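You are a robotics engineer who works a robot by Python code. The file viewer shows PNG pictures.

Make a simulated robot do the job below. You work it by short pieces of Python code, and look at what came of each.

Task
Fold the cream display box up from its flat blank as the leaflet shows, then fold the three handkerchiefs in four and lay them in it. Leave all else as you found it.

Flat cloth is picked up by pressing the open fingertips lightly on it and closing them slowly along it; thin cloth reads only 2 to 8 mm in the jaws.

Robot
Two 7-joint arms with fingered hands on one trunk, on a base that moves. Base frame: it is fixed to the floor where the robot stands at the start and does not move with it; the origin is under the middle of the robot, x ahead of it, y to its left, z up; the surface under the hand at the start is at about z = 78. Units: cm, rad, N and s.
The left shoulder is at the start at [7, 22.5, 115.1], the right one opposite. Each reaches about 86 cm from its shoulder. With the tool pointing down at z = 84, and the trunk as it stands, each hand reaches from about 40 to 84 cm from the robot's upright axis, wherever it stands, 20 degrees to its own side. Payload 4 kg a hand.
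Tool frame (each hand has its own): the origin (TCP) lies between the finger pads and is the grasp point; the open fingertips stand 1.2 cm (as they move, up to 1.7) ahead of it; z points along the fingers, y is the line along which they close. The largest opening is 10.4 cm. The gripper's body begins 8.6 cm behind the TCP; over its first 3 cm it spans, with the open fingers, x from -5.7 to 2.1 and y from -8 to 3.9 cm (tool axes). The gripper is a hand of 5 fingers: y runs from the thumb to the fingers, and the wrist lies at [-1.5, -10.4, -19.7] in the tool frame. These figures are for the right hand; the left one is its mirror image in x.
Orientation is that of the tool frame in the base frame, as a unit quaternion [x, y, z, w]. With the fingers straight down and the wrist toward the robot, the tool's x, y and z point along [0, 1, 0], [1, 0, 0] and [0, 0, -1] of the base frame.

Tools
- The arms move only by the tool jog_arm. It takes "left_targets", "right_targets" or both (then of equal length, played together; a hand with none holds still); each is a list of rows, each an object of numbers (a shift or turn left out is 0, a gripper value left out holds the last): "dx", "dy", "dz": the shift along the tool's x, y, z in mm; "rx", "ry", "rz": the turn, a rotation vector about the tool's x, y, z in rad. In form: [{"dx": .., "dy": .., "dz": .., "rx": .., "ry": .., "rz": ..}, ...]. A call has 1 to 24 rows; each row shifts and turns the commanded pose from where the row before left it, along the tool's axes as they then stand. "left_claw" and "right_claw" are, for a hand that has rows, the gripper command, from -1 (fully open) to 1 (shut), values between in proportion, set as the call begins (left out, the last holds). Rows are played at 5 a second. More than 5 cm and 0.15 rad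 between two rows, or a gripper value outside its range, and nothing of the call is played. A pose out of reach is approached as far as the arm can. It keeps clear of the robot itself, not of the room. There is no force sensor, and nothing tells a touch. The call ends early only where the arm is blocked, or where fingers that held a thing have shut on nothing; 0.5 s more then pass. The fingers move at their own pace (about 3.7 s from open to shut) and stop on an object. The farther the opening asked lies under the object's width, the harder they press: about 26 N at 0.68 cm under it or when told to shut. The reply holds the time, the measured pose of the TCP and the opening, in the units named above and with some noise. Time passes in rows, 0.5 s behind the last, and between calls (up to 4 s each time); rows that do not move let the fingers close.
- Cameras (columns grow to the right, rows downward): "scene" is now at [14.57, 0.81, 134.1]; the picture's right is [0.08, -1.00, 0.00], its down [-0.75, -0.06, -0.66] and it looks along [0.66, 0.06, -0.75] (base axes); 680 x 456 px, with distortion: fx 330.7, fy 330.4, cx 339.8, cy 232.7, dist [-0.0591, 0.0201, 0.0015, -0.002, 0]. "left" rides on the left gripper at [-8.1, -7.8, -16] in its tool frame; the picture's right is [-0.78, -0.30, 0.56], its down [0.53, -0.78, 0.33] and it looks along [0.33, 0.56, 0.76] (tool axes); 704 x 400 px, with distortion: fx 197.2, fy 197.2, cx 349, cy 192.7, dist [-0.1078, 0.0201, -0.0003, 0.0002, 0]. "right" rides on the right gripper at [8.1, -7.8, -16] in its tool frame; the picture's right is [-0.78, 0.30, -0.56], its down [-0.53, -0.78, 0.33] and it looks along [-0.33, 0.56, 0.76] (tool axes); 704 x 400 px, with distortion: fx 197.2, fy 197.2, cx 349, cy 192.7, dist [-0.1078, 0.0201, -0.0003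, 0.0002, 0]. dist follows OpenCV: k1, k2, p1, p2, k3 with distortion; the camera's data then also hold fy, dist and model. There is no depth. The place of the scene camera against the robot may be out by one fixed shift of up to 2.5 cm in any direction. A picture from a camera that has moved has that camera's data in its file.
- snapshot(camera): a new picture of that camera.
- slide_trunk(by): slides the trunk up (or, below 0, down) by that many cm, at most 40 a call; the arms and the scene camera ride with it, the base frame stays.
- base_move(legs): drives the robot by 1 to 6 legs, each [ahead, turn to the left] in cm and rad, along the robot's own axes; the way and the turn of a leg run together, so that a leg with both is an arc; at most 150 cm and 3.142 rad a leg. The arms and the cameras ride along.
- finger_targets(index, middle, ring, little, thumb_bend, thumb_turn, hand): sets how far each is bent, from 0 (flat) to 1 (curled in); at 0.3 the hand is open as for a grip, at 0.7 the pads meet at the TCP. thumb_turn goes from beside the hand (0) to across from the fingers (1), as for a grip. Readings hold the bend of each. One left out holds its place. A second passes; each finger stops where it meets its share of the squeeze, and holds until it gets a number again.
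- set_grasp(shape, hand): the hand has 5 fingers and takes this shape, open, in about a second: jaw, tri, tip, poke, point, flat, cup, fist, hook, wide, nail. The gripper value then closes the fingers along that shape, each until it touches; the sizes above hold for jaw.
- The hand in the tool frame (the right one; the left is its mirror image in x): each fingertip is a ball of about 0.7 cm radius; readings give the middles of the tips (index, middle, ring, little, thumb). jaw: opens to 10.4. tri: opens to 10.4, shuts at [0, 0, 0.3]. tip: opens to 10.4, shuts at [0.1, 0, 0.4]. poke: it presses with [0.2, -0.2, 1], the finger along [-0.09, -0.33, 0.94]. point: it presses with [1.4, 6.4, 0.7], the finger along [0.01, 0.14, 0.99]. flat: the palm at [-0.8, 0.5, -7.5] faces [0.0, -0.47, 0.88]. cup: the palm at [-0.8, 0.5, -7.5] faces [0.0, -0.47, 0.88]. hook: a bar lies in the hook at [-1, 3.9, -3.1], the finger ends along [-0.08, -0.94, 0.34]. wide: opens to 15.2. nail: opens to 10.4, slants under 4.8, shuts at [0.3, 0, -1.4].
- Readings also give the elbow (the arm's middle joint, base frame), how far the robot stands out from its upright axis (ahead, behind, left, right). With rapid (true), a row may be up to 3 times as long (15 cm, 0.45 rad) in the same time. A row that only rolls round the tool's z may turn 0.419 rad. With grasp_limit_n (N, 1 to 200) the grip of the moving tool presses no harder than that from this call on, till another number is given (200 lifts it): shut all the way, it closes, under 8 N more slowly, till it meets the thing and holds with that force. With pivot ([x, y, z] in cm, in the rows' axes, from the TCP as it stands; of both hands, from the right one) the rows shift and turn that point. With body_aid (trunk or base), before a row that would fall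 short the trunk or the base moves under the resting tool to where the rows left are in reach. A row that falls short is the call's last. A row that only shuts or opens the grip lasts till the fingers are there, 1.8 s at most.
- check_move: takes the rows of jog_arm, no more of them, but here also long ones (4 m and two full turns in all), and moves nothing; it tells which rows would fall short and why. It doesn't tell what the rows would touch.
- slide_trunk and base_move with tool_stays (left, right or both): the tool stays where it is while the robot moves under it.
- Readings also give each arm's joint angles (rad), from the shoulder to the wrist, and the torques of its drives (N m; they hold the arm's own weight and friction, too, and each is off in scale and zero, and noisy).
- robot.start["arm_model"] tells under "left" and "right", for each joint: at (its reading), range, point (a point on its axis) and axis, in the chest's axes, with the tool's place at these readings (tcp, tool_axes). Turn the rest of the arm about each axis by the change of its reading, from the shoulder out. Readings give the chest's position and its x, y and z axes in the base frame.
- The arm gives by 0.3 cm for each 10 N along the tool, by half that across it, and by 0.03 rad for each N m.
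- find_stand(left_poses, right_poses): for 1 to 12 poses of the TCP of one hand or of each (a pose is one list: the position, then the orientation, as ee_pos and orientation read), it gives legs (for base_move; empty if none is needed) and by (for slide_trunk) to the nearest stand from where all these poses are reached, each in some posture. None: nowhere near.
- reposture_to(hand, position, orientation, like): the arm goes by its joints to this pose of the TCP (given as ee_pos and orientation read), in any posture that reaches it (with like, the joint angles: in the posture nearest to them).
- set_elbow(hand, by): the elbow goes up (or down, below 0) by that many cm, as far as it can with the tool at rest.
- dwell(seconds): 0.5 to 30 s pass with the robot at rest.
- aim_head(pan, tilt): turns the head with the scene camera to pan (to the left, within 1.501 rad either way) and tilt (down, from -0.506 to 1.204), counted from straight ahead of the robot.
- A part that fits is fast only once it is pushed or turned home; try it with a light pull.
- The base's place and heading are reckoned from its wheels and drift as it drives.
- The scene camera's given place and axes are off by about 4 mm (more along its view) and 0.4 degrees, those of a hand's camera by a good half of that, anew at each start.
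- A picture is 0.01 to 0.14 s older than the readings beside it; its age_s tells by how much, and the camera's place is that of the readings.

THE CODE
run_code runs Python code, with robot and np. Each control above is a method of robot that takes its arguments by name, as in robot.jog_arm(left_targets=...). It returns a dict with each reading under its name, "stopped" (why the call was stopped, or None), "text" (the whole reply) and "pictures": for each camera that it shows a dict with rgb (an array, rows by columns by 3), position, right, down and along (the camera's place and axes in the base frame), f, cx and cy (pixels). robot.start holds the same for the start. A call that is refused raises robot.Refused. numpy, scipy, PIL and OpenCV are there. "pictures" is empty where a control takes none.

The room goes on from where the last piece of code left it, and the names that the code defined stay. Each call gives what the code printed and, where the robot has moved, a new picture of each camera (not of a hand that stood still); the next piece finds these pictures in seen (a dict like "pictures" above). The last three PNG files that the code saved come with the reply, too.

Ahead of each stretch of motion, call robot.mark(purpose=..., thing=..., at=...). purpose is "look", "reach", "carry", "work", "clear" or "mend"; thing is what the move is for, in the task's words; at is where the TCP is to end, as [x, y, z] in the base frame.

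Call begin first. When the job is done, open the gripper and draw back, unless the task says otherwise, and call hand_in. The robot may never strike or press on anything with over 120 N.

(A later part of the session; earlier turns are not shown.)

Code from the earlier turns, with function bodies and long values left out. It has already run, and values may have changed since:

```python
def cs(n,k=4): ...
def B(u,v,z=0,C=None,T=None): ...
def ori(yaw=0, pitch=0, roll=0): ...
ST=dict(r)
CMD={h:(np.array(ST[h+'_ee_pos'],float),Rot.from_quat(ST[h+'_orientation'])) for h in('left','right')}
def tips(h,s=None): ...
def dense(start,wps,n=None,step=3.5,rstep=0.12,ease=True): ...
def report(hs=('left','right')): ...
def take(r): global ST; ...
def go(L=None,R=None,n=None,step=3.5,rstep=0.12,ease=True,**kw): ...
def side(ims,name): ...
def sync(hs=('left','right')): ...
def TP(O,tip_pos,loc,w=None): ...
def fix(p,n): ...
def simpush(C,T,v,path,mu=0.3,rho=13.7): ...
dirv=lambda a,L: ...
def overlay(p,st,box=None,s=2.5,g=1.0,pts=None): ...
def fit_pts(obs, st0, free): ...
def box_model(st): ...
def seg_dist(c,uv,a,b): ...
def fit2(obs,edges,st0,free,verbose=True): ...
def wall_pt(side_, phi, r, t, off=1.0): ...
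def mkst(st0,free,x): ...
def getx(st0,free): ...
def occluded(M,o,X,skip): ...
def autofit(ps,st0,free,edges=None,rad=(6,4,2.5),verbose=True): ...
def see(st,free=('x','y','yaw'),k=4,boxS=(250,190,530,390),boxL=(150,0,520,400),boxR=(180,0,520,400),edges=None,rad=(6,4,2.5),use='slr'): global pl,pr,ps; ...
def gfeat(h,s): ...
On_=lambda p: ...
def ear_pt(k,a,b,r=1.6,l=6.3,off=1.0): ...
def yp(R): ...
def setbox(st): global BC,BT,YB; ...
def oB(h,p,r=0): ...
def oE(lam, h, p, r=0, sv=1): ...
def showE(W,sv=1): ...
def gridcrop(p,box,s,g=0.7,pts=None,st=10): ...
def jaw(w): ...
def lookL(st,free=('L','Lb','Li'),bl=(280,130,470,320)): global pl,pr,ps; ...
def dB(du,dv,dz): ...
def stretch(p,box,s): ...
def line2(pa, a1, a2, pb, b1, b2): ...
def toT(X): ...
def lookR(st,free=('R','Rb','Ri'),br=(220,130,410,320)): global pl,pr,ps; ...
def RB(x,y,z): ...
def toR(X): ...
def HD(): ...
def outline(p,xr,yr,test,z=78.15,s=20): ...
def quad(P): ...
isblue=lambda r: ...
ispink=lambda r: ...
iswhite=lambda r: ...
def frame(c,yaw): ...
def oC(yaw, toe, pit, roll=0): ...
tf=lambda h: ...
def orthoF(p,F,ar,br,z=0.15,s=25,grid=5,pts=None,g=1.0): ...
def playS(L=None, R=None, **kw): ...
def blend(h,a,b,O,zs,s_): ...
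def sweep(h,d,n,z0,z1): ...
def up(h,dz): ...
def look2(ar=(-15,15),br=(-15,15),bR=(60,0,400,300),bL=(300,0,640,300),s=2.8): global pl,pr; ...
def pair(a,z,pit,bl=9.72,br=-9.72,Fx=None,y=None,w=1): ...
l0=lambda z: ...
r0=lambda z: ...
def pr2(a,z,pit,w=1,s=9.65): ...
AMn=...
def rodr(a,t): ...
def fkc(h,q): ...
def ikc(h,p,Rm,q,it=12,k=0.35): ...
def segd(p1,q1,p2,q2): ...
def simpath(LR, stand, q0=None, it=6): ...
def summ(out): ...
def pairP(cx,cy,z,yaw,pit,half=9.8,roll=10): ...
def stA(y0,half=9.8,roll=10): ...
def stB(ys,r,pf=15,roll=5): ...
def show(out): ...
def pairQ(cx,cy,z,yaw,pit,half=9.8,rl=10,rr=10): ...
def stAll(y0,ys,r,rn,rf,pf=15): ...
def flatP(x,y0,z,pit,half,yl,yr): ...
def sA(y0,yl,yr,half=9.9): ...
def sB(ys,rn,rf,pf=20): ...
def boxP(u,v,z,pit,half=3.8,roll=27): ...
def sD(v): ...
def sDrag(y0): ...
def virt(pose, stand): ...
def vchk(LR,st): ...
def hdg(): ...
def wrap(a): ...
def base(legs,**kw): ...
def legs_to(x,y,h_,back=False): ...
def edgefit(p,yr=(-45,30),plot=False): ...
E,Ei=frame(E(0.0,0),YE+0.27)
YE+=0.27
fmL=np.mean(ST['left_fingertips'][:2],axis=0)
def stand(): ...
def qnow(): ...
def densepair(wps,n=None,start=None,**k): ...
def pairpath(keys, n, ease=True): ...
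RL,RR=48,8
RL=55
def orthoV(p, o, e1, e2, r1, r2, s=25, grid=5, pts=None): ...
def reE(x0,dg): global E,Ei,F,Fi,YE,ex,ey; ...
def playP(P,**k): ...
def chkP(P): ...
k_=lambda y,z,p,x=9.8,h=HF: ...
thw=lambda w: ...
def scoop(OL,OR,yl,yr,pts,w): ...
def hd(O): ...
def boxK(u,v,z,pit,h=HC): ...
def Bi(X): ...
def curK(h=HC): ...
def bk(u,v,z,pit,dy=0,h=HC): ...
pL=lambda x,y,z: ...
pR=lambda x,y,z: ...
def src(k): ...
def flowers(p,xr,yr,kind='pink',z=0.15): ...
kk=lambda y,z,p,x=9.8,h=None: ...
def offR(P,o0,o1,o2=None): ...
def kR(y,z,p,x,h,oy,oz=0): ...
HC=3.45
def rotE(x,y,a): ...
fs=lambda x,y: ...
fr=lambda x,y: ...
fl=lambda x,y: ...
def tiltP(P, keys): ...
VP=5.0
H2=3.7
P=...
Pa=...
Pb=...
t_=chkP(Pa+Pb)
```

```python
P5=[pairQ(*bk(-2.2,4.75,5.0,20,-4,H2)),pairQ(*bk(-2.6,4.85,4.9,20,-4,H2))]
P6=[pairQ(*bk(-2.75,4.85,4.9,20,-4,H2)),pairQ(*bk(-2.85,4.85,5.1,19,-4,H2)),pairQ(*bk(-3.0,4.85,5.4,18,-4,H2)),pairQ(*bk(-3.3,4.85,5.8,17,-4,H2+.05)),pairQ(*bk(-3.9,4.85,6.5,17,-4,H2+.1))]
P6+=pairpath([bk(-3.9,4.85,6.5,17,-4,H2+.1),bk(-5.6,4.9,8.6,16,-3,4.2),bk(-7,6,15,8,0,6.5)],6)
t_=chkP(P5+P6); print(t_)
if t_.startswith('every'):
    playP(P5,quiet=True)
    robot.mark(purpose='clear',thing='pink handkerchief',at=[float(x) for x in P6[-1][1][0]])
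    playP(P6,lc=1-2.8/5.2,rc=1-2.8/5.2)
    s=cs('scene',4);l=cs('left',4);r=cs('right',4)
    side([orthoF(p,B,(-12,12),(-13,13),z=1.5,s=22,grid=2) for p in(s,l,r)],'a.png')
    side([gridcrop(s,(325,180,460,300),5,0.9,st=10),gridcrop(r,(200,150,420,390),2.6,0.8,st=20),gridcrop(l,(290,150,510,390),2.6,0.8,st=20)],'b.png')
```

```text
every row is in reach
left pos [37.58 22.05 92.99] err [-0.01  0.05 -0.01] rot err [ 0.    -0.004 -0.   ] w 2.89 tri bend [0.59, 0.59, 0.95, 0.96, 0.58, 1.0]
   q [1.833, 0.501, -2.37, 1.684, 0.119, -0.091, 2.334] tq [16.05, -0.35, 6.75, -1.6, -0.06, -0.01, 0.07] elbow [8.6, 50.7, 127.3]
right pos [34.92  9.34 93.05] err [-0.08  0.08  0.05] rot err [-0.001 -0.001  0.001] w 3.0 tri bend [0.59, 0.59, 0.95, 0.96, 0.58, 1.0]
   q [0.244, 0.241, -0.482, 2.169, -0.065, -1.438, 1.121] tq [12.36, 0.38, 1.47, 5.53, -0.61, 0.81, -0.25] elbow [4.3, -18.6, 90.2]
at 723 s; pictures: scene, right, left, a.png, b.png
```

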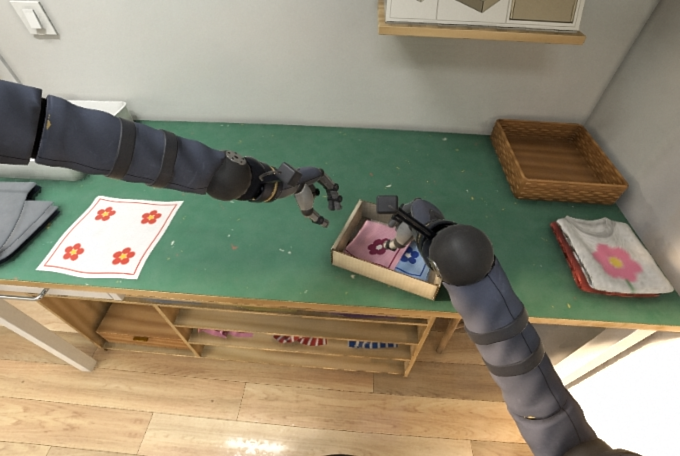

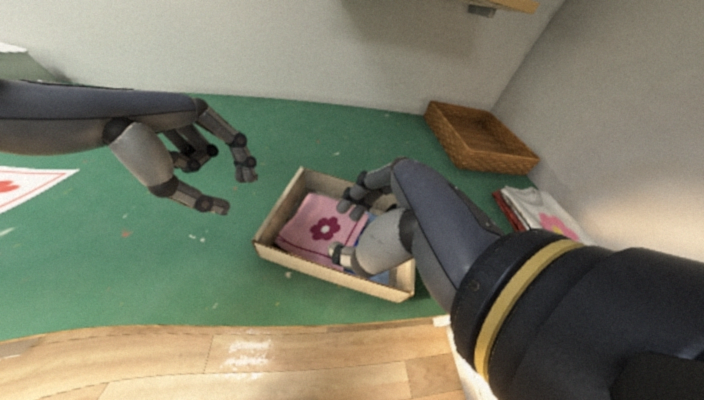

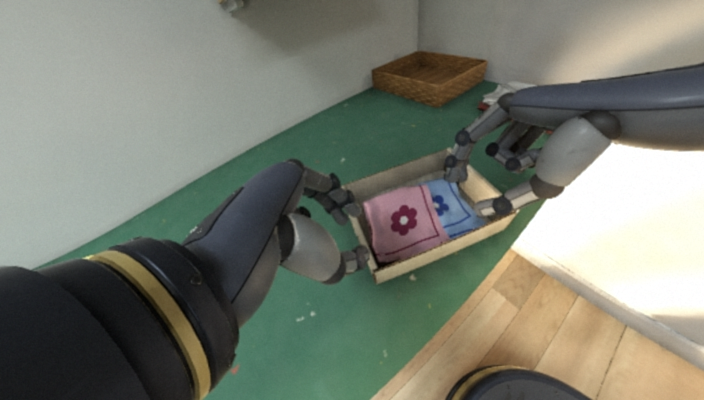

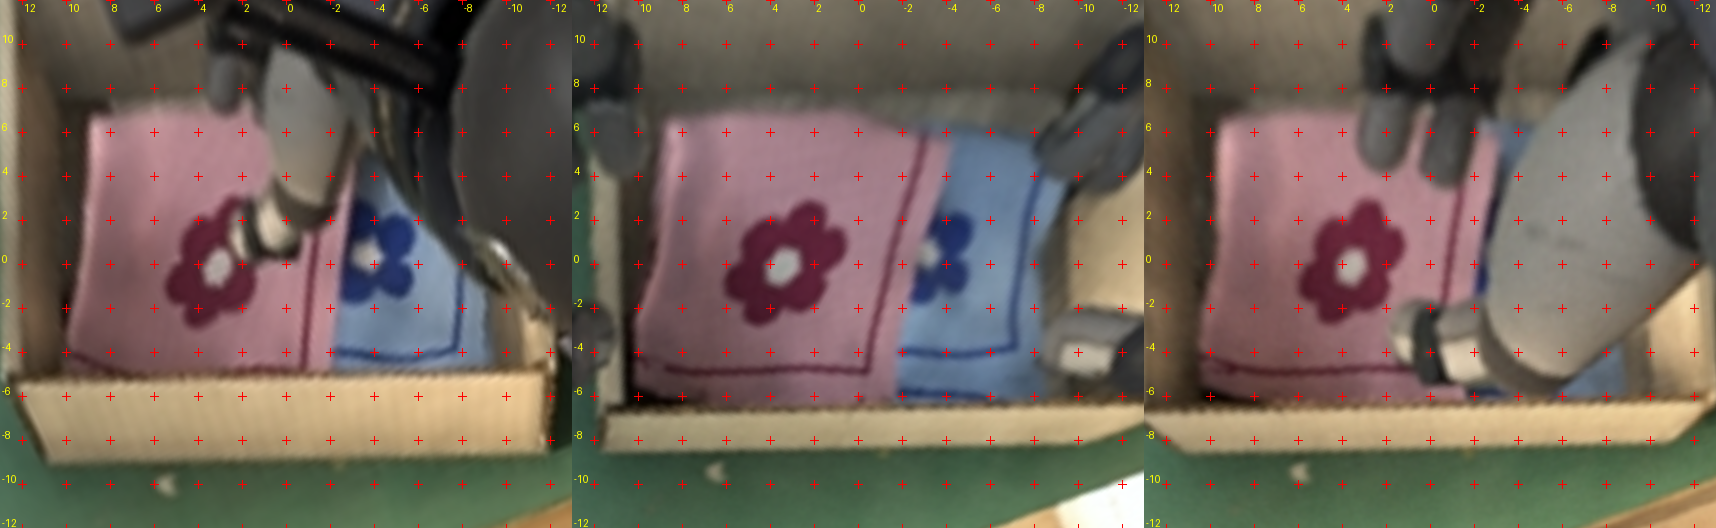

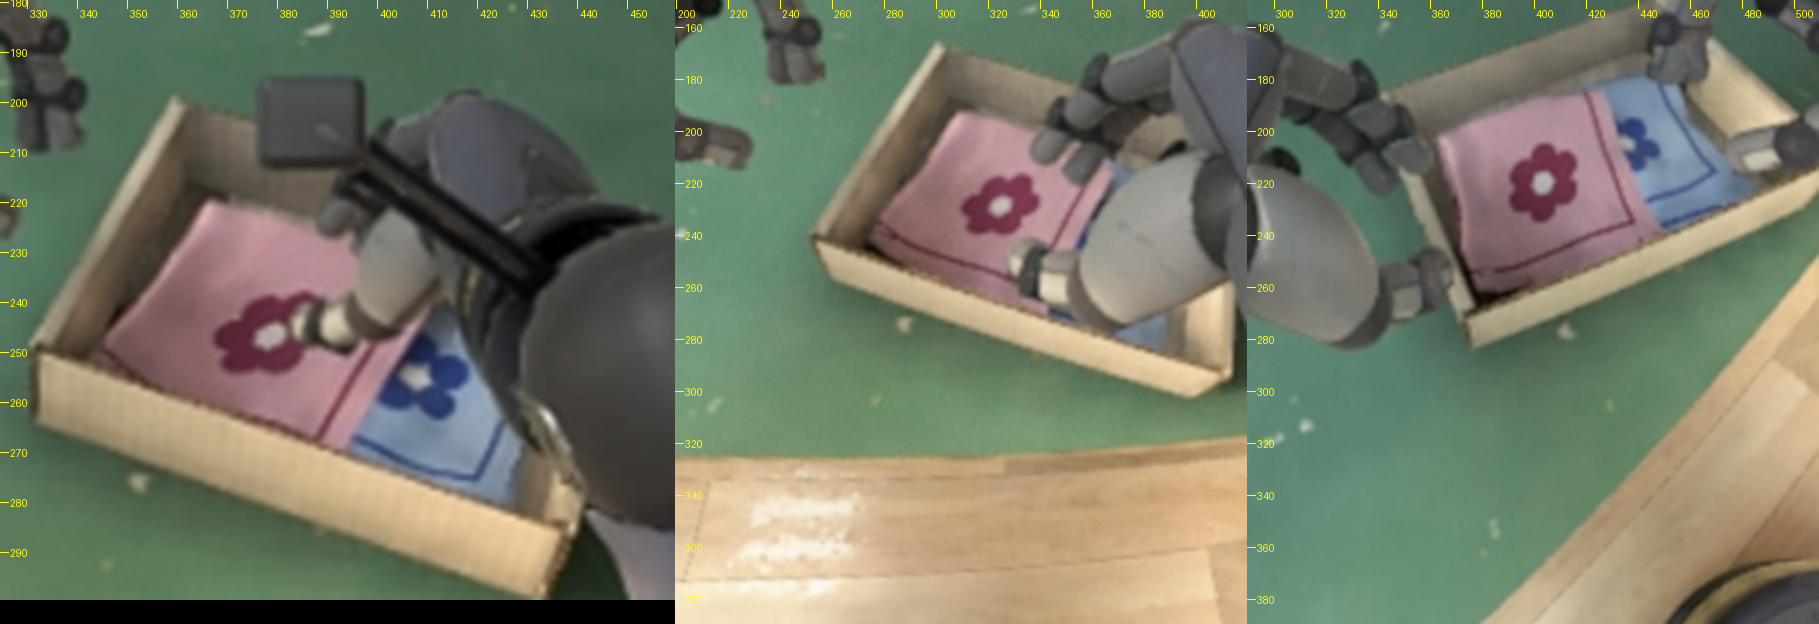

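```python
s=cs('scene',4); print(edgefit(s,(-20,50)),flowers(s,(-4,34),(14,54),'white'))
orthoF(s,E,(-6,36),(12,66),s=20,grid=2,z=0.1).save('a.png')
print(ST['left_fingertips'])
s0=stand(); s1=(s0[0],s0[1],12,s0[3]); print(s0)
for yaw in(0,10,20):
    O=ori(YE+yaw,0.4,0)
    Lw=[(E(13,29,8),O),(E(15,29,1),O),(E(12.5,12,1),O),(E(10,-6.5,1),O)]
    Rw=[(E(-3,-22,12),ori(YE-5,15,10)),(E(-6.5,-16,6),ori(YE+8,30,0)),(E(-6.5,-13.8,1),ori(YE+8,52,0)),(E(-6.5,-13.8,1),ori(YE+8,52,0))]
    print(yaw,vchk(list(zip(Lw,Rw)),s1))
```

```text
{'x0': np.float64(-0.15), 'deg': -0.17, 'n': 135, 'sd': np.float64(0.03), 'y': (np.float64(-19.0), np.float64(49.0))} [(8.21, 28.49), (8.52, 41.27), (20.96, 27.6), (21.25, 40.41)]
[[-0.83, 2.15, 0.43], [0.82, 2.13, 0.39], [2.48, -0.74, -5.58], [3.62, -0.79, -6.19], [-0.07, -2.23, 0.27]]
(np.float64(-46.36075729984412), np.float64(-26.05365417475058), np.float64(3.759031379189036), 121.04)
0 every row is in reach
10 every row is in reach
20 every row is in reach
at 723 s; pictures: scene, a.png
```

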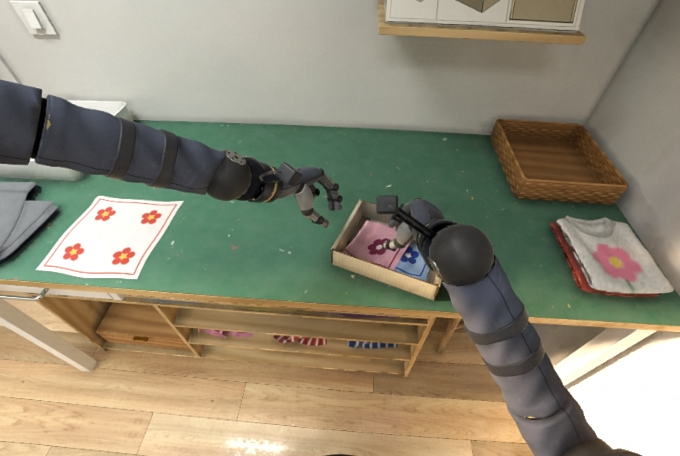

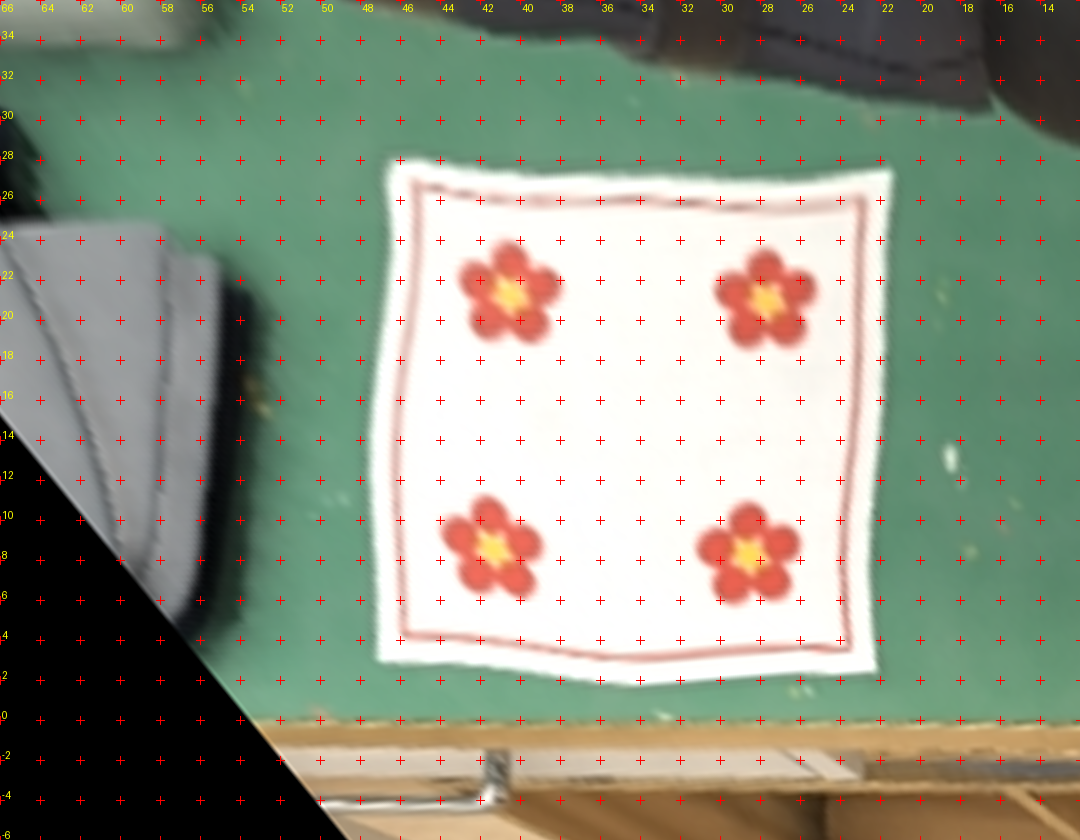

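```python
robot.mark(purpose='reach',thing='white handkerchief',at=[float(x) for x in E(15,31,1.1)])
base([[0,np.radians(7.7)]])
OW=ori(YE,0.4,0); ORf=ori(YE+8,52,0); OLf=ori(YE-36,52,0)
Lw=[(E(13.5,10,12),ori(YE-8,3,-10)),(E(15,30,6.5),OW)]
Rw=[(E(-3,-20,11),ori(YE-2,22,14)),(E(-7.3,-14.2,1.5),ORf)]
P=densepair(list(zip(Lw,Rw))); t_=chkP(P); print(len(P),t_)
if t_.startswith('every'):
    playP(P,lc=-1,rc=1-4.5/5.2)
    print(tf('left'),tf('right'))
    s=cs('scene',4);l=cs('left',4)
    for p in(s,l): print(edgefit(p,(-20,50)),flowers(p,(-4,34),(14,54),'white'))
    side([orthoF(p,E,(-4,32),(16,52),s=22,grid=2,z=0.1,pts=tf('left')[[0,1,4]]) for p in(s,l)],'a.png')
```

```text
base in E [-46.8 -26. ] heading 11.5 None
16 every row is in reach
left pos [33.59 71.43 84.5 ] err [-0.02 -0.05  0.  ] rot err [ 0.002 -0.001 -0.003] w 10.31 tri bend [0.3, 0.3, 0.95, 0.96, 0.29, 0.97]
   q [1.506, 0.667, -2.285, 0.7, -0.567, 0.473, 2.525] tq [18.22, 0.35, 4.54, -3.62, 0.35, -0.56, 0.12] elbow [-1.3, 57.4, 118.0]
right pos [18.52 24.25 79.53] err [ 0.06 -0.1   0.03] rot err [ 0.003 -0.001  0.003] w 4.46 tri bend [0.53, 0.53, 0.95, 0.96, 0.53, 1.0]
   q [0.026, 0.148, -1.243, 1.613, -1.506, -1.297, 1.663] tq [5.64, -3.56, -0.22, 6.34, -1.33, 0.13, -0.17] elbow [-1.4, -14.4, 88.2]
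[[20.75 29.13  6.29]
 [20.83 30.85  6.14]
 [14.19 32.43 12.08]
 [14.14 33.57 12.69]
 [ 9.04 29.98  6.25]] [[ -5.27 -13.13   3.57]
 [ -5.08 -14.94   3.6 ]
 [-11.72 -17.42   4.39]
 [-12.06 -18.68   4.63]
 [ -8.84 -14.57  -1.02]]
{'x0': np.float64(-0.22), 'deg': -0.08, 'n': 135, 'sd': np.float64(0.03), 'y': (np.float64(-19.0), np.float64(49.0))} [(8.06, 28.36), (8.38, 41.16), (20.77, 27.54)]
{'x0': np.float64(-0.21), 'deg': -0.19, 'n': 23, 'sd': np.float64(0.0), 'y': (np.float64(16.0), np.float64(27.0))} [(8.17, 29.03), (8.45, 41.78), (20.83, 28.21)]
at 729 s; pictures: scene, right, left, a.png
```

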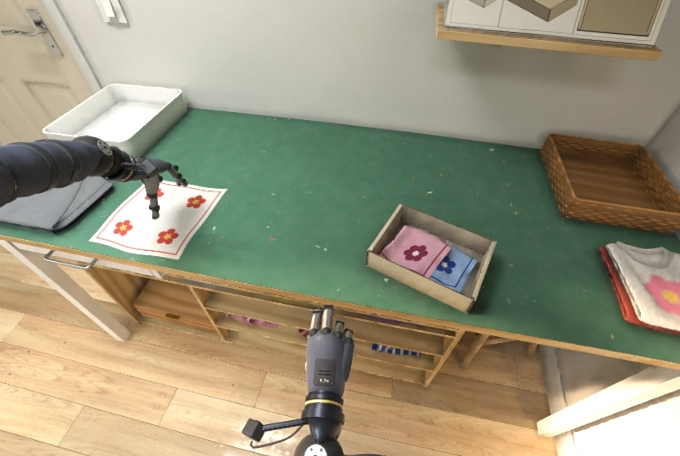

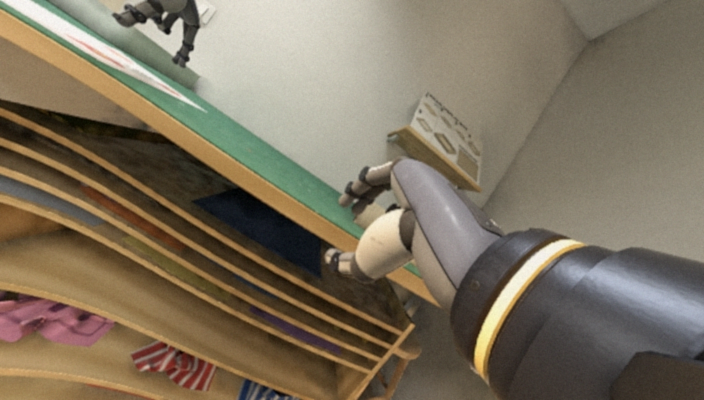

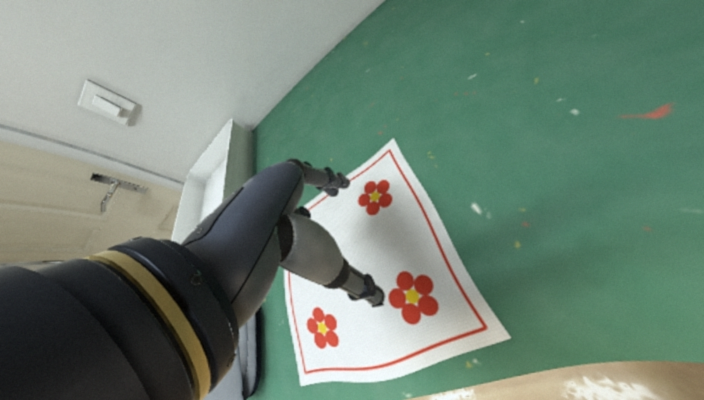

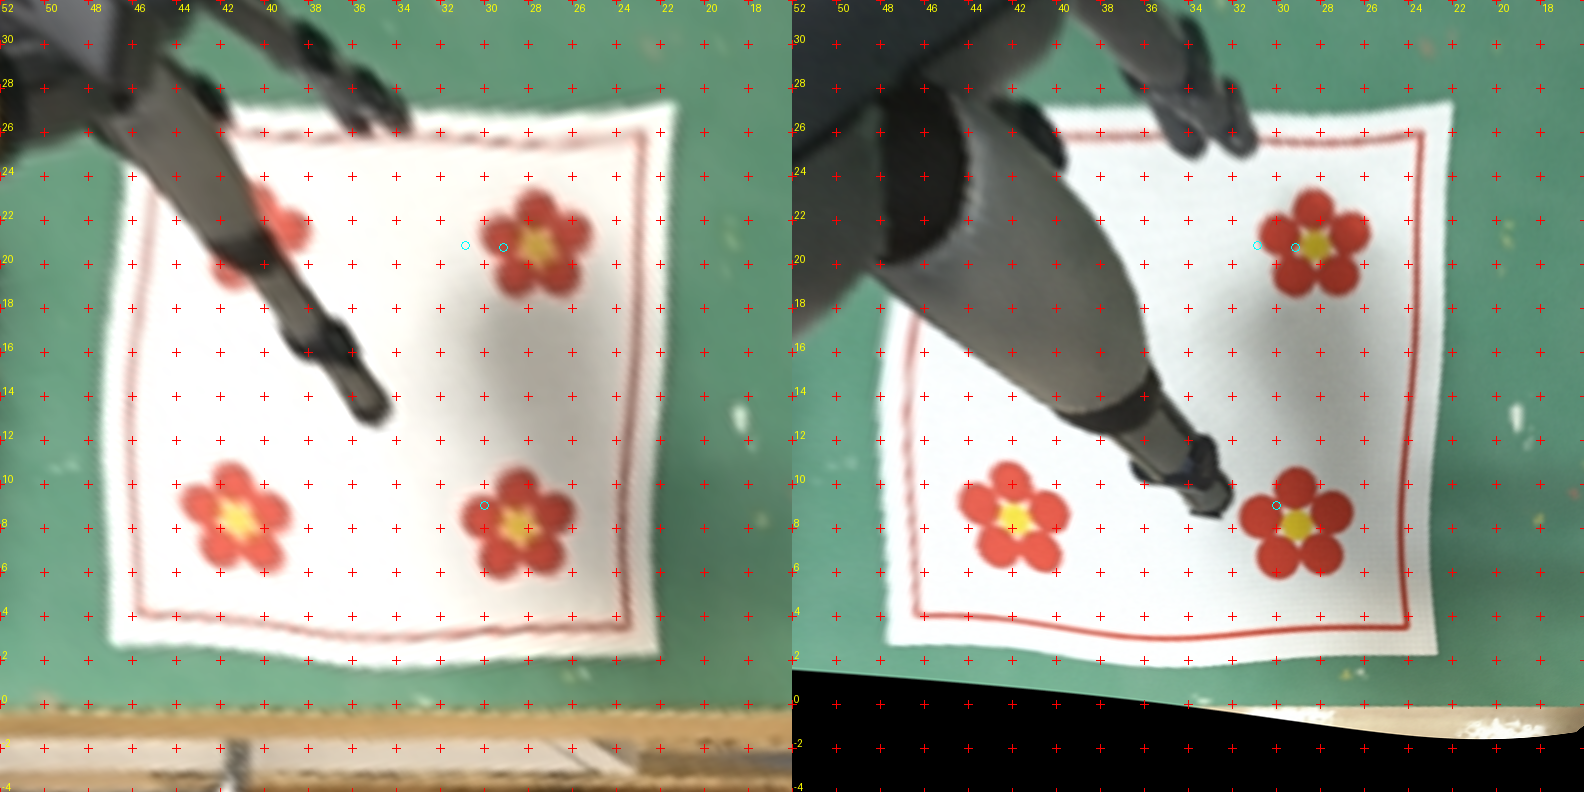

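```python
reE(-0.2,-0.12); OW=ori(YE,0.4,0); ORf=ori(YE+8,52,0); OLf=ori(YE-36,52,0)
f_0=flowers(l,(-4,34),(14,54),'white'); print(f_0)
ZW=0.77
go(L=[(E(15.2,31,2.0),OW),(E(15.2,31,ZW),OW,4)],n=5)
print(tf('left')[[0,1,4]])
robot.mark(purpose='carry',thing='white handkerchief',at=[float(x) for x in E(9.9,-7.7,ZW)])
go(L=[(E(13.9,19,ZW),ori(YE+0.5,0.4,0))],n=9)
print(tf('left')[[0,1,4]])
s=cs('scene',3);l=cs('left',3)
for p in(s,l): print(flowers(p,(-4,34),(0,54),'white'))
side([orthoF(p,E,(-4,32),(4,44),s=20,grid=2,z=0.1,pts=tf('left')[[0,1,4]]) for p in(s,l)],'a.png')
```

```text
[(8.32, 29.05), (8.56, 41.82), (20.98, 28.25)]
left pos [33.54 72.43 79.07] err [ 0.01 -0.01  0.3 ] rot err [ 0.003 -0.01   0.002] w 10.29 tri bend [0.3, 0.31, 0.95, 0.96, 0.28, 0.97]
   q [1.255, 0.527, -2.077, 0.3, -0.45, 0.59, 2.276] tq [15.67, 2.9, 2.38, -2.27, 0.17, -0.48, 0.09] elbow [1.0, 53.9, 111.0]
[[21.   30.18  0.91]
 [21.01 31.78  0.75]
 [ 9.28 31.02  0.86]]
left pos [34.11 60.54 79.04] err [0.03 0.15 0.27] rot err [ 0.007 -0.011  0.006] w 9.75 tri bend [0.3, 0.3, 0.95, 0.96, 0.34, 0.97]
   q [0.632, 0.403, -0.239, 1.082, -2.55, 1.009, 2.93] tq [12.39, 2.7, 2.25, 5.72, 0.63, 0.21, 0.11] elbow [-5.6, 48.6, 97.5]
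[[19.74 18.42  0.88]
 [19.83 20.08  0.89]
 [ 8.05 19.06  0.65]]
[]
[(9.23, 26.43)]
at 735 s; pictures: scene, left, a.png
```

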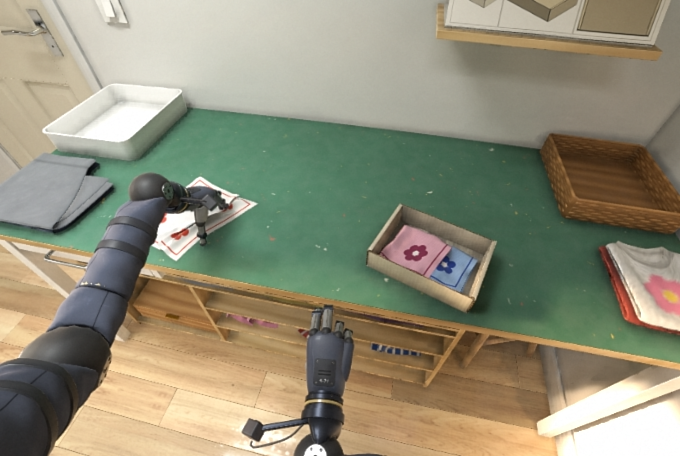

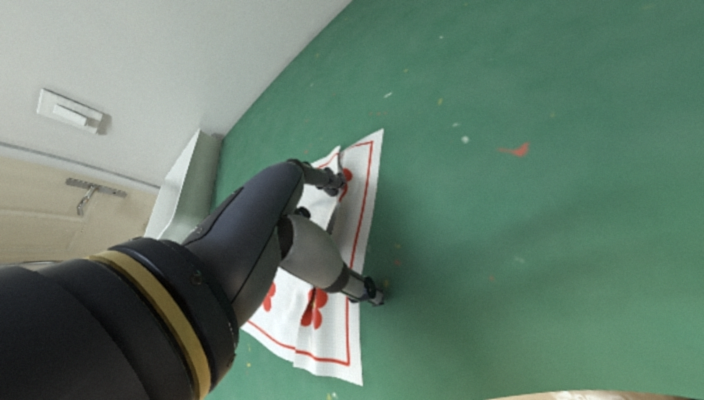

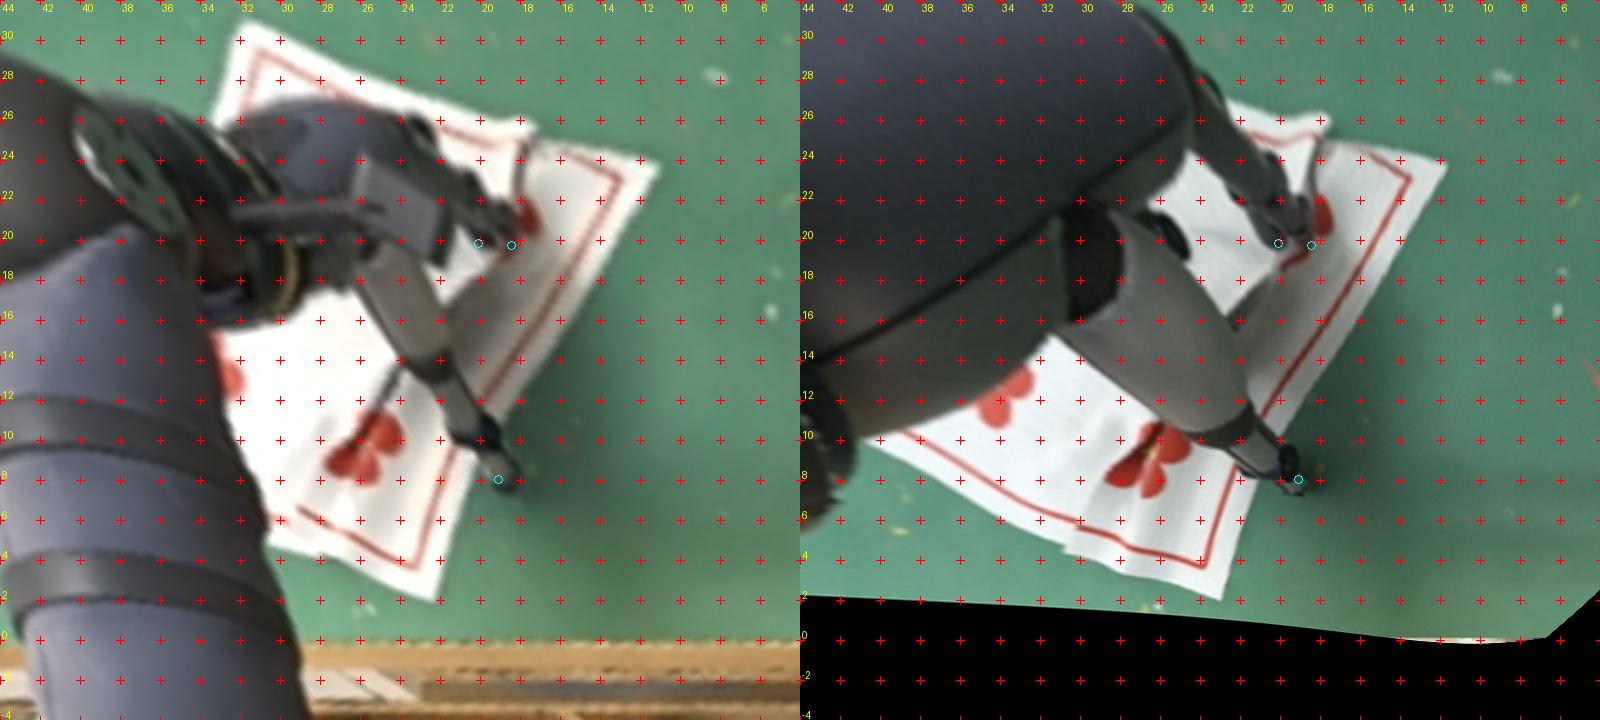

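```python
s0=stand(); s1=(s0[0],s0[1],46,s0[3]); print(s0)
qg={'left':np.array([0.36,0.22,-0.585,1.065,-0.88,0.89,1.16]),'right':np.array([-0.26,0.215,-0.7,1.7,-1.765,-1.0,1.84])}
for cy in(4,8,12):
  for yl_,yr_ in((-24,25),(-10,25),(0,30)):
    A_=ori(YE+yl_,52,0);B_=ori(YE+yr_,52,0)
    Pp=[((E(-7,cy+10-6*np.tan(np.radians(yl_)),0),A_),(E(-7,cy-10-6*np.tan(np.radians(yr_)),0),B_)),((E(-1,cy+10,1),A_),(E(-1,cy-10,1),B_))]
    lift=[((E(1.5,cy+10,9),ori(YE+yl_+8,42,-20)),(E(1.5,cy-10,9),ori(YE+yr_-4,40,3))),pairQ(4.5,cy*.7,18,14,24,10,42,RR),pairQ(7,cy*.3-1,25.5,45,8,10,RL,RR)]
    o=simpath([Pp[0]]*3+densepair([Pp[1]],4,start=Pp[0]),s1,q0=qg,it=8)[2:]
    o2=simpath(densepair(lift,16,start=Pp[1]),s1,q0={h:o[-1][h]['q'] for h in AMn},it=5)
    print(cy,yl_,yr_,{k:float(v) for k,v in summ(o).items()},{k:float(v) for k,v in summ(o2).items()})
```

```text
(np.float64(-46.16384330826388), np.float64(-26.13118414958963), np.float64(11.620093546585718), 121.02)
4 -24 25 {'err': 0.0, 'mg': 0.18, 'arm': 36.1, 'trunk': 21.3, 'tab': 12.3} {'err': 0.19, 'mg': 0.19, 'arm': 32.7, 'trunk': 28.0, 'tab': 13.3}
4 -10 25 {'err': 0.0, 'mg': 0.18, 'arm': 32.6, 'trunk': 21.3, 'tab': 12.3} {'err': 1.08, 'mg': 0.19, 'arm': 32.7, 'trunk': 28.0, 'tab': 13.3}
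4 0 30 {'err': 0.0, 'mg': 0.22, 'arm': 30.2, 'trunk': 21.7, 'tab': 12.5} {'err': 0.75, 'mg': 0.19, 'arm': 30.4, 'trunk': 28.4, 'tab': 12.3}
8 -24 25 {'err': 0.0, 'mg': 0.19, 'arm': 36.1, 'trunk': 22.9, 'tab': 12.1} {'err': 1.35, 'mg': 0.26, 'arm': 32.7, 'trunk': 29.6, 'tab': 13.1}
8 -10 25 {'err': 0.0, 'mg': 0.19, 'arm': 32.6, 'trunk': 22.9, 'tab': 12.1} {'err': 0.48, 'mg': 0.26, 'arm': 32.7, 'trunk': 29.6, 'tab': 13.1}
8 0 30 {'err': 0.0, 'mg': 0.23, 'arm': 30.2, 'trunk': 22.8, 'tab': 12.1} {'err': 0.52, 'mg': 0.26, 'arm': 30.4, 'trunk': 29.8, 'tab': 12.4}
12 -24 25 {'err': 1.44, 'mg': 0.1, 'arm': 35.2, 'trunk': 25.0, 'tab': 12.1} {'err': 5.12, 'mg': 0.02, 'arm': 31.0, 'trunk': 31.7, 'tab': 13.1}
12 -10 25 {'err': 0.0, 'mg': 0.2, 'arm': 32.6, 'trunk': 25.0, 'tab': 12.1} {'err': 2.54, 'mg': 0.26, 'arm': 32.7, 'trunk': 31.7, 'tab': 13.1}
12 0 30 {'err': 0.0, 'mg': 0.24, 'arm': 30.2, 'trunk': 24.6, 'tab': 12.0} {'err': 2.28, 'mg': 0.27, 'arm': 30.4, 'trunk': 31.6, 'tab': 12.5}
at 735 s; pictures: none, as the robot has not moved
```

```python
OLd=ori(YE+8,-4,0);ORd=ori(YE+50,-4,-2)
tR=pR(21.5,14,13)
Lw=[(E(13.5,19.3,4.5),OW),pL(7,23.5,9)]
Rw=[(E(-6,-17,11),ori(YE+10,35,0)),virt(tR,s1)]
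P=densepair(list(zip(Lw,Rw))); t_=chkP(P); print(len(P),t_,[Ei(p[0]).round(0) for p in P[-1]],summ(simpath(P,stand(),q0=qnow(),it=5)))
o=simpath([(pL(7,23.5,9),tR),(pL(5.5,24.5,.5),pR(22,16,.5)),(pL(3,10,.5),pR(21,6,.5)),(pL(.6,-4.5,.5),pR(19.5,-4.5,.5))],s1,it=30); print(summ(o)); show(o)
if t_.startswith('every'):
    robot.mark(purpose='mend',thing='white handkerchief',at=[float(x) for x in tR[0]])
    playP(P,rc=-1)
    s=cs('scene',3);l=cs('left',3)
    side([orthoF(p,E,(-4,34),(6,48),s=19,grid=2,z=0.1) for p in(s,l)],'a.png')
```

```text
17 every row is in reach [array([ 1., 23., 10.]), array([ 26., -33.,  14.])] {'err': np.float64(15.34), 'mg': np.float64(0.02), 'arm': np.float64(34.3), 'trunk': np.float64(19.1), 'tab': np.float64(16.3)}
{'err': np.float64(0.0), 'mg': np.float64(0.4), 'arm': np.float64(25.3), 'trunk': np.float64(32.3), 'tab': np.float64(20.7)}
l e0.0 m0.45(j2) [ 1.   0.1 -0.8  1.   0.7 -1.2 -0.1] el[-38.  15.  27.] | r e0.0 m0.78(j6) [ 1.1  0.5 -1.   1.2  0.8 -1.2  0.5] el[  4. -27.  30.] arm29 tr42 tab28
l e0.0 m0.44(j2) [ 0.9  0.  -0.8  0.8  0.7 -1.  -0.2] el[-39.  14.  24.] | r e0.0 m0.75(j2) [ 1.   0.3 -1.   0.9  0.7 -0.9  0.4] el[  1. -24.  27.] arm28 tr41 tab22
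l e0.0 m0.50(j2) [ 0.7  0.1 -1.   1.3  0.5 -1.1  0.3] el[-43.  12.  19.] | r e0.0 m1.02(j6) [ 0.8  0.7 -1.   1.3  0.7 -1.   0.6] el[  3. -35.  26.] arm27 tr39 tab21
l e0.0 m0.40(j2) [ 0.6 -0.  -1.2  1.6  0.3 -1.3  0.6] el[-42.   7.  17.] | r e0.0 m0.86(j4) [ 0.7  1.  -1.   1.7  0.7 -0.9  0.6] el[  3. -46.  28.] arm25 tr32 tab21
left pos [21.13 62.05 87.86] err [ 0.01 -0.09  0.06] rot err [ 0.005 -0.    -0.001] w 9.83 tri bend [0.3, 0.3, 0.95, 0.96, 0.34, 0.97]
   q [0.38, 0.447, 0.133, 1.672, -2.648, 1.525, 3.009] tq [12.36, 7.75, 2.98, 6.15, 0.22, -0.58, 0.14] elbow [-12.6, 48.2, 94.2]
right pos [54.51 10.87 91.69] err [ 0.09 -0.13 -0.04] rot err [ 0.004  0.004 -0.003] w 9.88 tri bend [0.3, 0.3, 0.95, 0.96, 0.33, 0.98]
   q [0.869, 0.274, -0.415, 1.234, 0.379, -1.414, 0.208] tq [21.97, 2.31, 2.72, 5.56, -0.34, 0.67, -0.15] elbow [23.0, -10.8, 101.8]
at 740 s; pictures: scene, right, left, a.png
```

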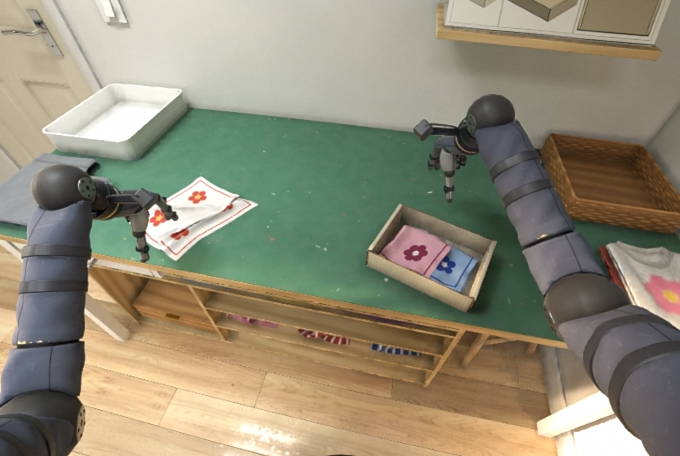

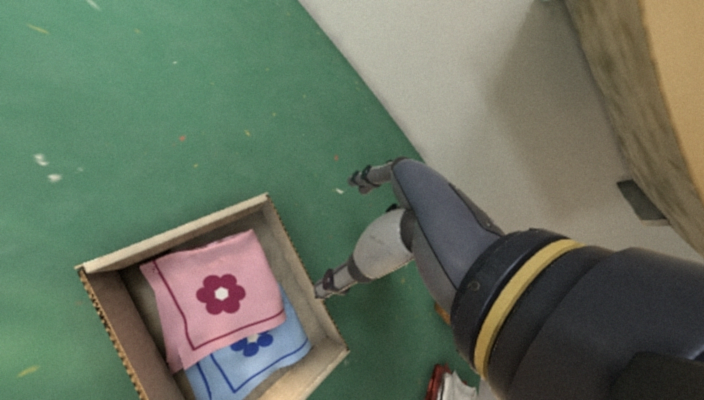

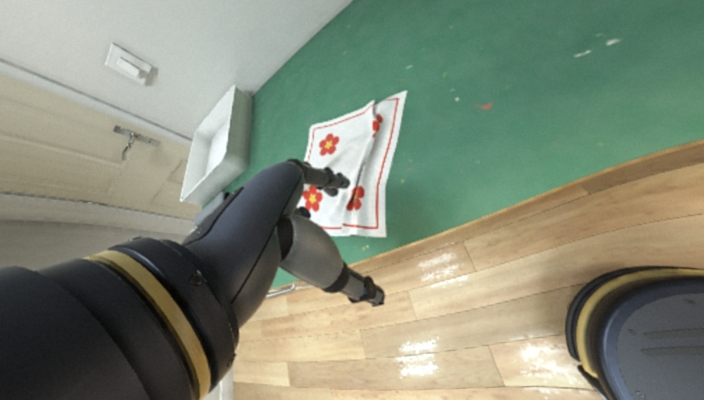

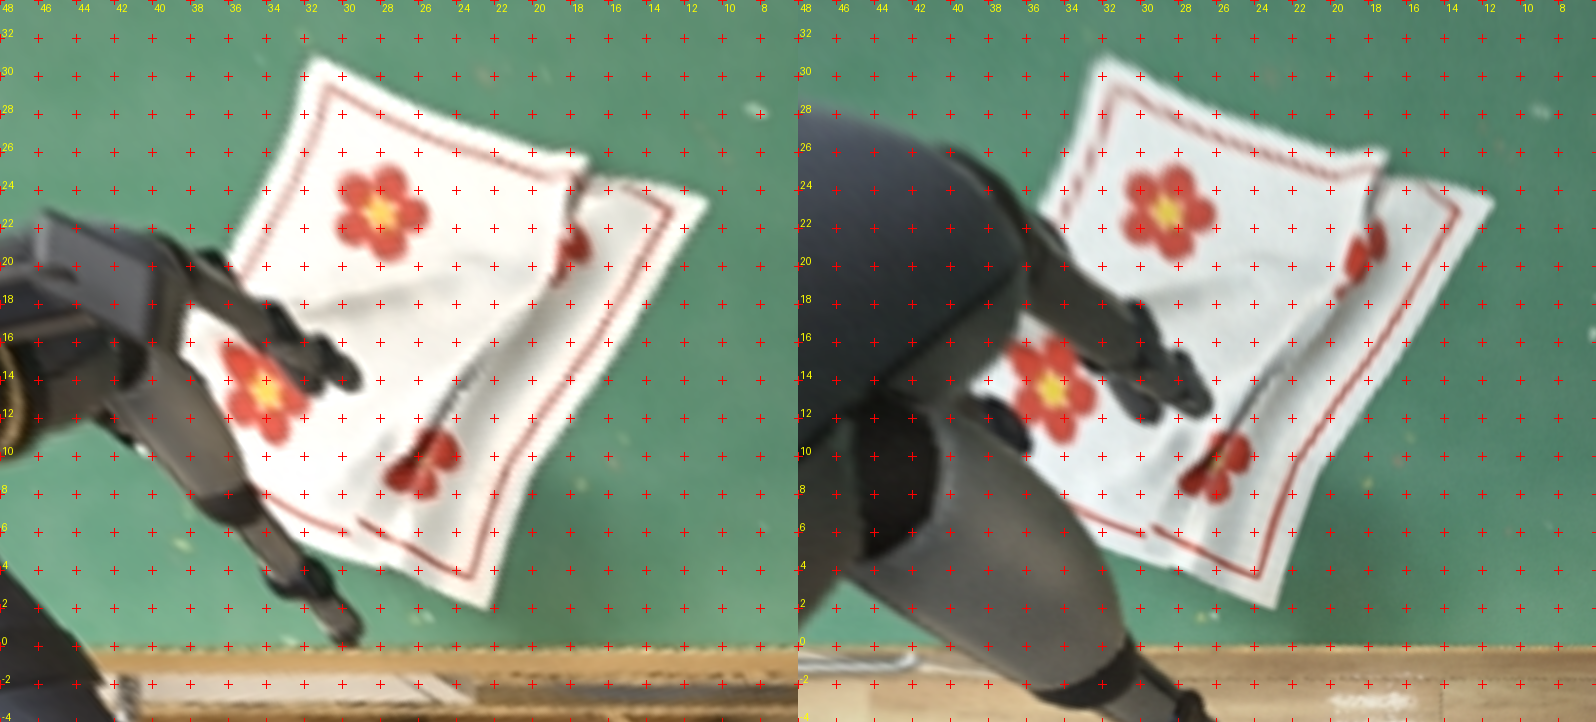

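```python
print(AMn['left']['rg'].round(2).T)
q0=qnow()
for yaw,pit in((8,-4),(-10,-4),(-25,-4),(25,-4),(-10,8),(-25,10)):
    O=ori(YE+yaw,pit,0); f=lambda x,y,z:TP(O,E(x,y,z),fmL)
    Ls=dense(CMD['left'],[f(7,23.5,9)],4)
    o=simpath([(p,CMD['right']) for p in Ls],stand(),q0=q0,it=5)
    sts=[(s0[0],s0[1],s0[2]+(46-s0[2])*(i+1)/10,s0[3]) for i in range(10)]
    o+=simpath([(Ls[-1],tR)]*10,sts,q0={h:o[-1][h]['q'] for h in AMn},it=5)
    Ls2=dense(Ls[-1],[f(5.5,24.5,.5),f(3,10,.5),f(.6,-4.5,.5)],16)
    o+=simpath([(p,tR) for p in Ls2],s1,q0={h:o[-1][h]['q'] for h in AMn},it=5)
    print(yaw,pit,round(max(x['left']['err'] for x in o),2),round(min(x['left']['mg'] for x in o),2),[o[i]['left']['q'].round(1) for i in(3,13,18,-1)])
```

```text
[[-1.15 -0.4  -2.57  0.03 -2.86 -2.01 -3.  ]
 [ 2.97  2.57  2.57  2.51  2.86  2.01  3.  ]]
8 -4 21.61 0.02 [array([ 0.6,  1. , -0.6,  1.7, -2.2,  1.1,  3. ]), array([ 1.8, -0.1, -2.5,  1. , -0. ,  0.3,  2.7]), array([ 1.7, -0.1, -2.5,  0.9,  0.1,  0.2,  2.5]), array([ 0.6, -0. , -1.2,  1.6,  0.3, -1.3,  0.6])]
-10 -4 14.62 0.02 [array([ 1.1,  1.2, -1.3,  1.5, -1.7,  0.8,  3. ]), array([ 1.6,  0. , -2.4,  0.7, -0.5,  0.6,  2.4]), array([ 1.4,  0. , -2.3,  0.6, -0.5,  0.6,  2.3]), array([ 0.7,  0.1, -1.1,  1.5,  0.5, -1.2,  0.2])]
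-25 -4 126.67 0.02 [array([ 1.5,  1.1, -1.9,  1.3, -1.2,  0.7,  2.5]), array([ 1.4, -0.1, -2. ,  0.2, -0.6,  1. ,  2. ]), array([ 1.3, -0.1, -2.1,  0.1, -0.5,  1. ,  1.8]), array([-1.1, -0.4, -2.2,  0.1, -0.8,  2. , -2. ])]
25 -4 26.29 0.02 [array([ 0.4,  0.6, -0.1,  1.7, -2.7,  1.5,  3. ]), array([ 1.1,  0.1, -1. ,  1. , -2.5,  1.2,  3. ]), array([ 0.9,  0.1, -1. ,  0.9, -2.6,  1. ,  3. ]), array([ 0.2, -0.2, -0.9,  1.7, -2.8,  1.3,  3. ])]
-10 8 10.69 0.02 [array([ 0.8,  1.3, -1.2,  1.6, -1.7,  0.5,  3. ]), array([ 1.6,  0.1, -2.4,  0.9, -0.1,  0.4,  2. ]), array([ 1.4,  0.1, -2.3,  0.7, -0.1,  0.4,  1.8]), array([ 0.6,  0.2, -1.2,  1.6,  0.4, -0.9,  0.2])]
-25 10 9.98 0.02 [array([ 1.4,  1.2, -1.9,  1.4, -0.7,  0.5,  2. ]), array([ 1.4,  0.1, -2. ,  0.4, -0.3,  0.9,  1.8]), array([ 1.2,  0.1, -1.9,  0.4, -0.4,  0.8,  1.6]), array([ 0.6,  0.2, -1.1,  1.5,  0.8, -0.9, -0.3])]
at 740 s; pictures: none, as the robot has not moved
```

```python
tL=pL(7,22.5,12)
o=simpath([(tL,CMD['right'])],stand(),q0={'left':np.array([1.1,0.6,-1.3,1.2,0.9,-0.9,0.2]),'right':q0['right']},it=40); show(o); ql=o[0]['left']['q']
sts=[(s0[0],s0[1],s0[2]+(46-s0[2])*(i+1)/10,s0[3]) for i in range(10)]
o2=simpath([(tL,tR)]*10,sts,q0={h:o[-1][h]['q'] for h in AMn},it=8); print(max(x['left']['err'] for x in o2),min(x['left']['mg'] for x in o2))
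r_=take(robot.reposture_to(hand='left',position=[float(x) for x in tL[0]],orientation=[float(x) for x in tL[1].as_quat()],like=[float(x) for x in ql])); sync(); print(r_.get('stopped')); report(['left'])
```

```text
l e0.0 m0.73(j6) [ 0.5  0.9 -0.4  1.7  0.9 -1.3  0.3] el[-38.  25.  26.] | r e0.0 m0.77(j6) [ 1.1  0.5 -1.   1.2  0.8 -1.2  0.5] el[ -6. -56.  30.] arm45 tr50 tab29
1.1219914959722735e-06 0.46185888504190936
None
left pos [21.24 61.15 90.83] err [0. 0. 0.] rot err [0. 0. 0.] w 9.83 tri bend [0.3, 0.3, 0.95, 0.96, 0.34, 0.97]
   q [0.497, 0.935, -0.384, 1.726, 0.874, -1.274, 0.302] tq [11.83, 9.8, 7.14, 3.63, 0.04, 0.62, 0.11] elbow [-18.2, 58.5, 104.2]
at 745 s; pictures: scene, left
```

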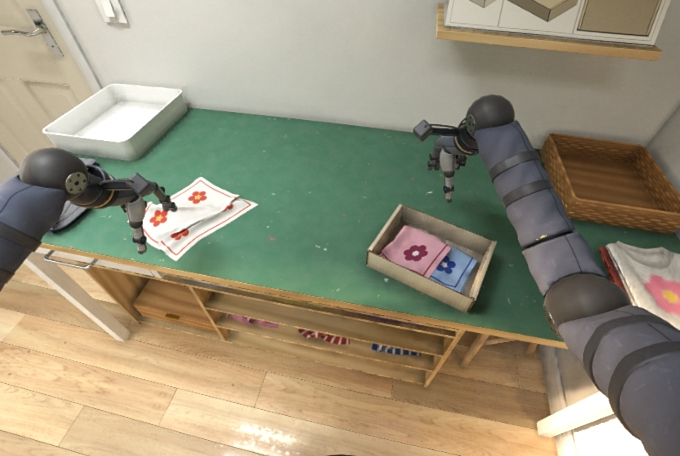

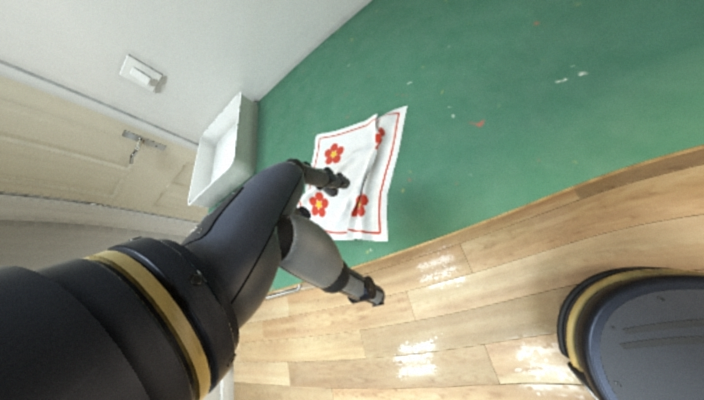

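```python
base([[0,np.radians(45.3-(hdg()-YE))]],tool_stays='left'); report()
cs('scene',3);s=cs('scene',4);l=cs('left',4);r=cs('right',4)
for p in(s,l,r): print(edgefit(p,(-20,50)))
print(tf('left'),tf('right'))
side([orthoF(p,E,(-4,34),(6,46),s=15,grid=2,z=0.1) for p in(s,l,r)],'a.png')
```

```text
base in E [-46.1 -26.1] heading 45.9 None
left pos [20.72 61.55 90.81] err [0. 0. 0.] rot err [0. 0. 0.] w 9.83 tri bend [0.3, 0.3, 0.95, 0.96, 0.34, 0.97]
   q [1.023, 0.08, -0.792, 1.063, 0.717, -1.239, -0.007] tq [18.49, -1.35, 4.93, 6.17, 0.12, 0.66, 0.17] elbow [-17.0, 49.6, 105.1]
right pos [39.39 51.16 91.65] err [0. 0. 0.] rot err [0. 0. 0.] w 9.88 tri bend [0.3, 0.3, 0.95, 0.96, 0.33, 0.98]
   q [0.866, 0.274, -0.414, 1.237, 0.374, -1.414, 0.209] tq [21.72, 2.72, 2.76, 5.24, -0.4, 0.74, -0.12] elbow [25.5, 15.4, 101.7]
{'x0': np.float64(0.06), 'deg': 0.69, 'n': 122, 'sd': np.float64(0.03), 'y': (np.float64(-19.0), np.float64(45.0))}
{'x0': np.float64(-0.3), 'deg': 0.52, 'n': 86, 'sd': np.float64(0.02), 'y': (np.float64(-8.0), np.float64(47.0))}
{'x0': np.float64(-0.25), 'deg': 0.56, 'n': 84, 'sd': np.float64(0.02), 'y': (np.float64(-4.0), np.float64(39.0))}
[[ 6.68 22.28 12.16]
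 [ 6.56 23.97 12.06]
 [ 0.14 24.58 18.43]
 [-0.05 25.7  19.05]
 [-4.97 21.3  12.93]] [[20.79 14.03 12.93]
 [22.17 12.9  12.87]
 [19.24  7.36 19.36]
 [20.09  6.54 19.96]
 [13.9   4.6  13.88]]
at 751 s; pictures: scene, right, left, a.png
```

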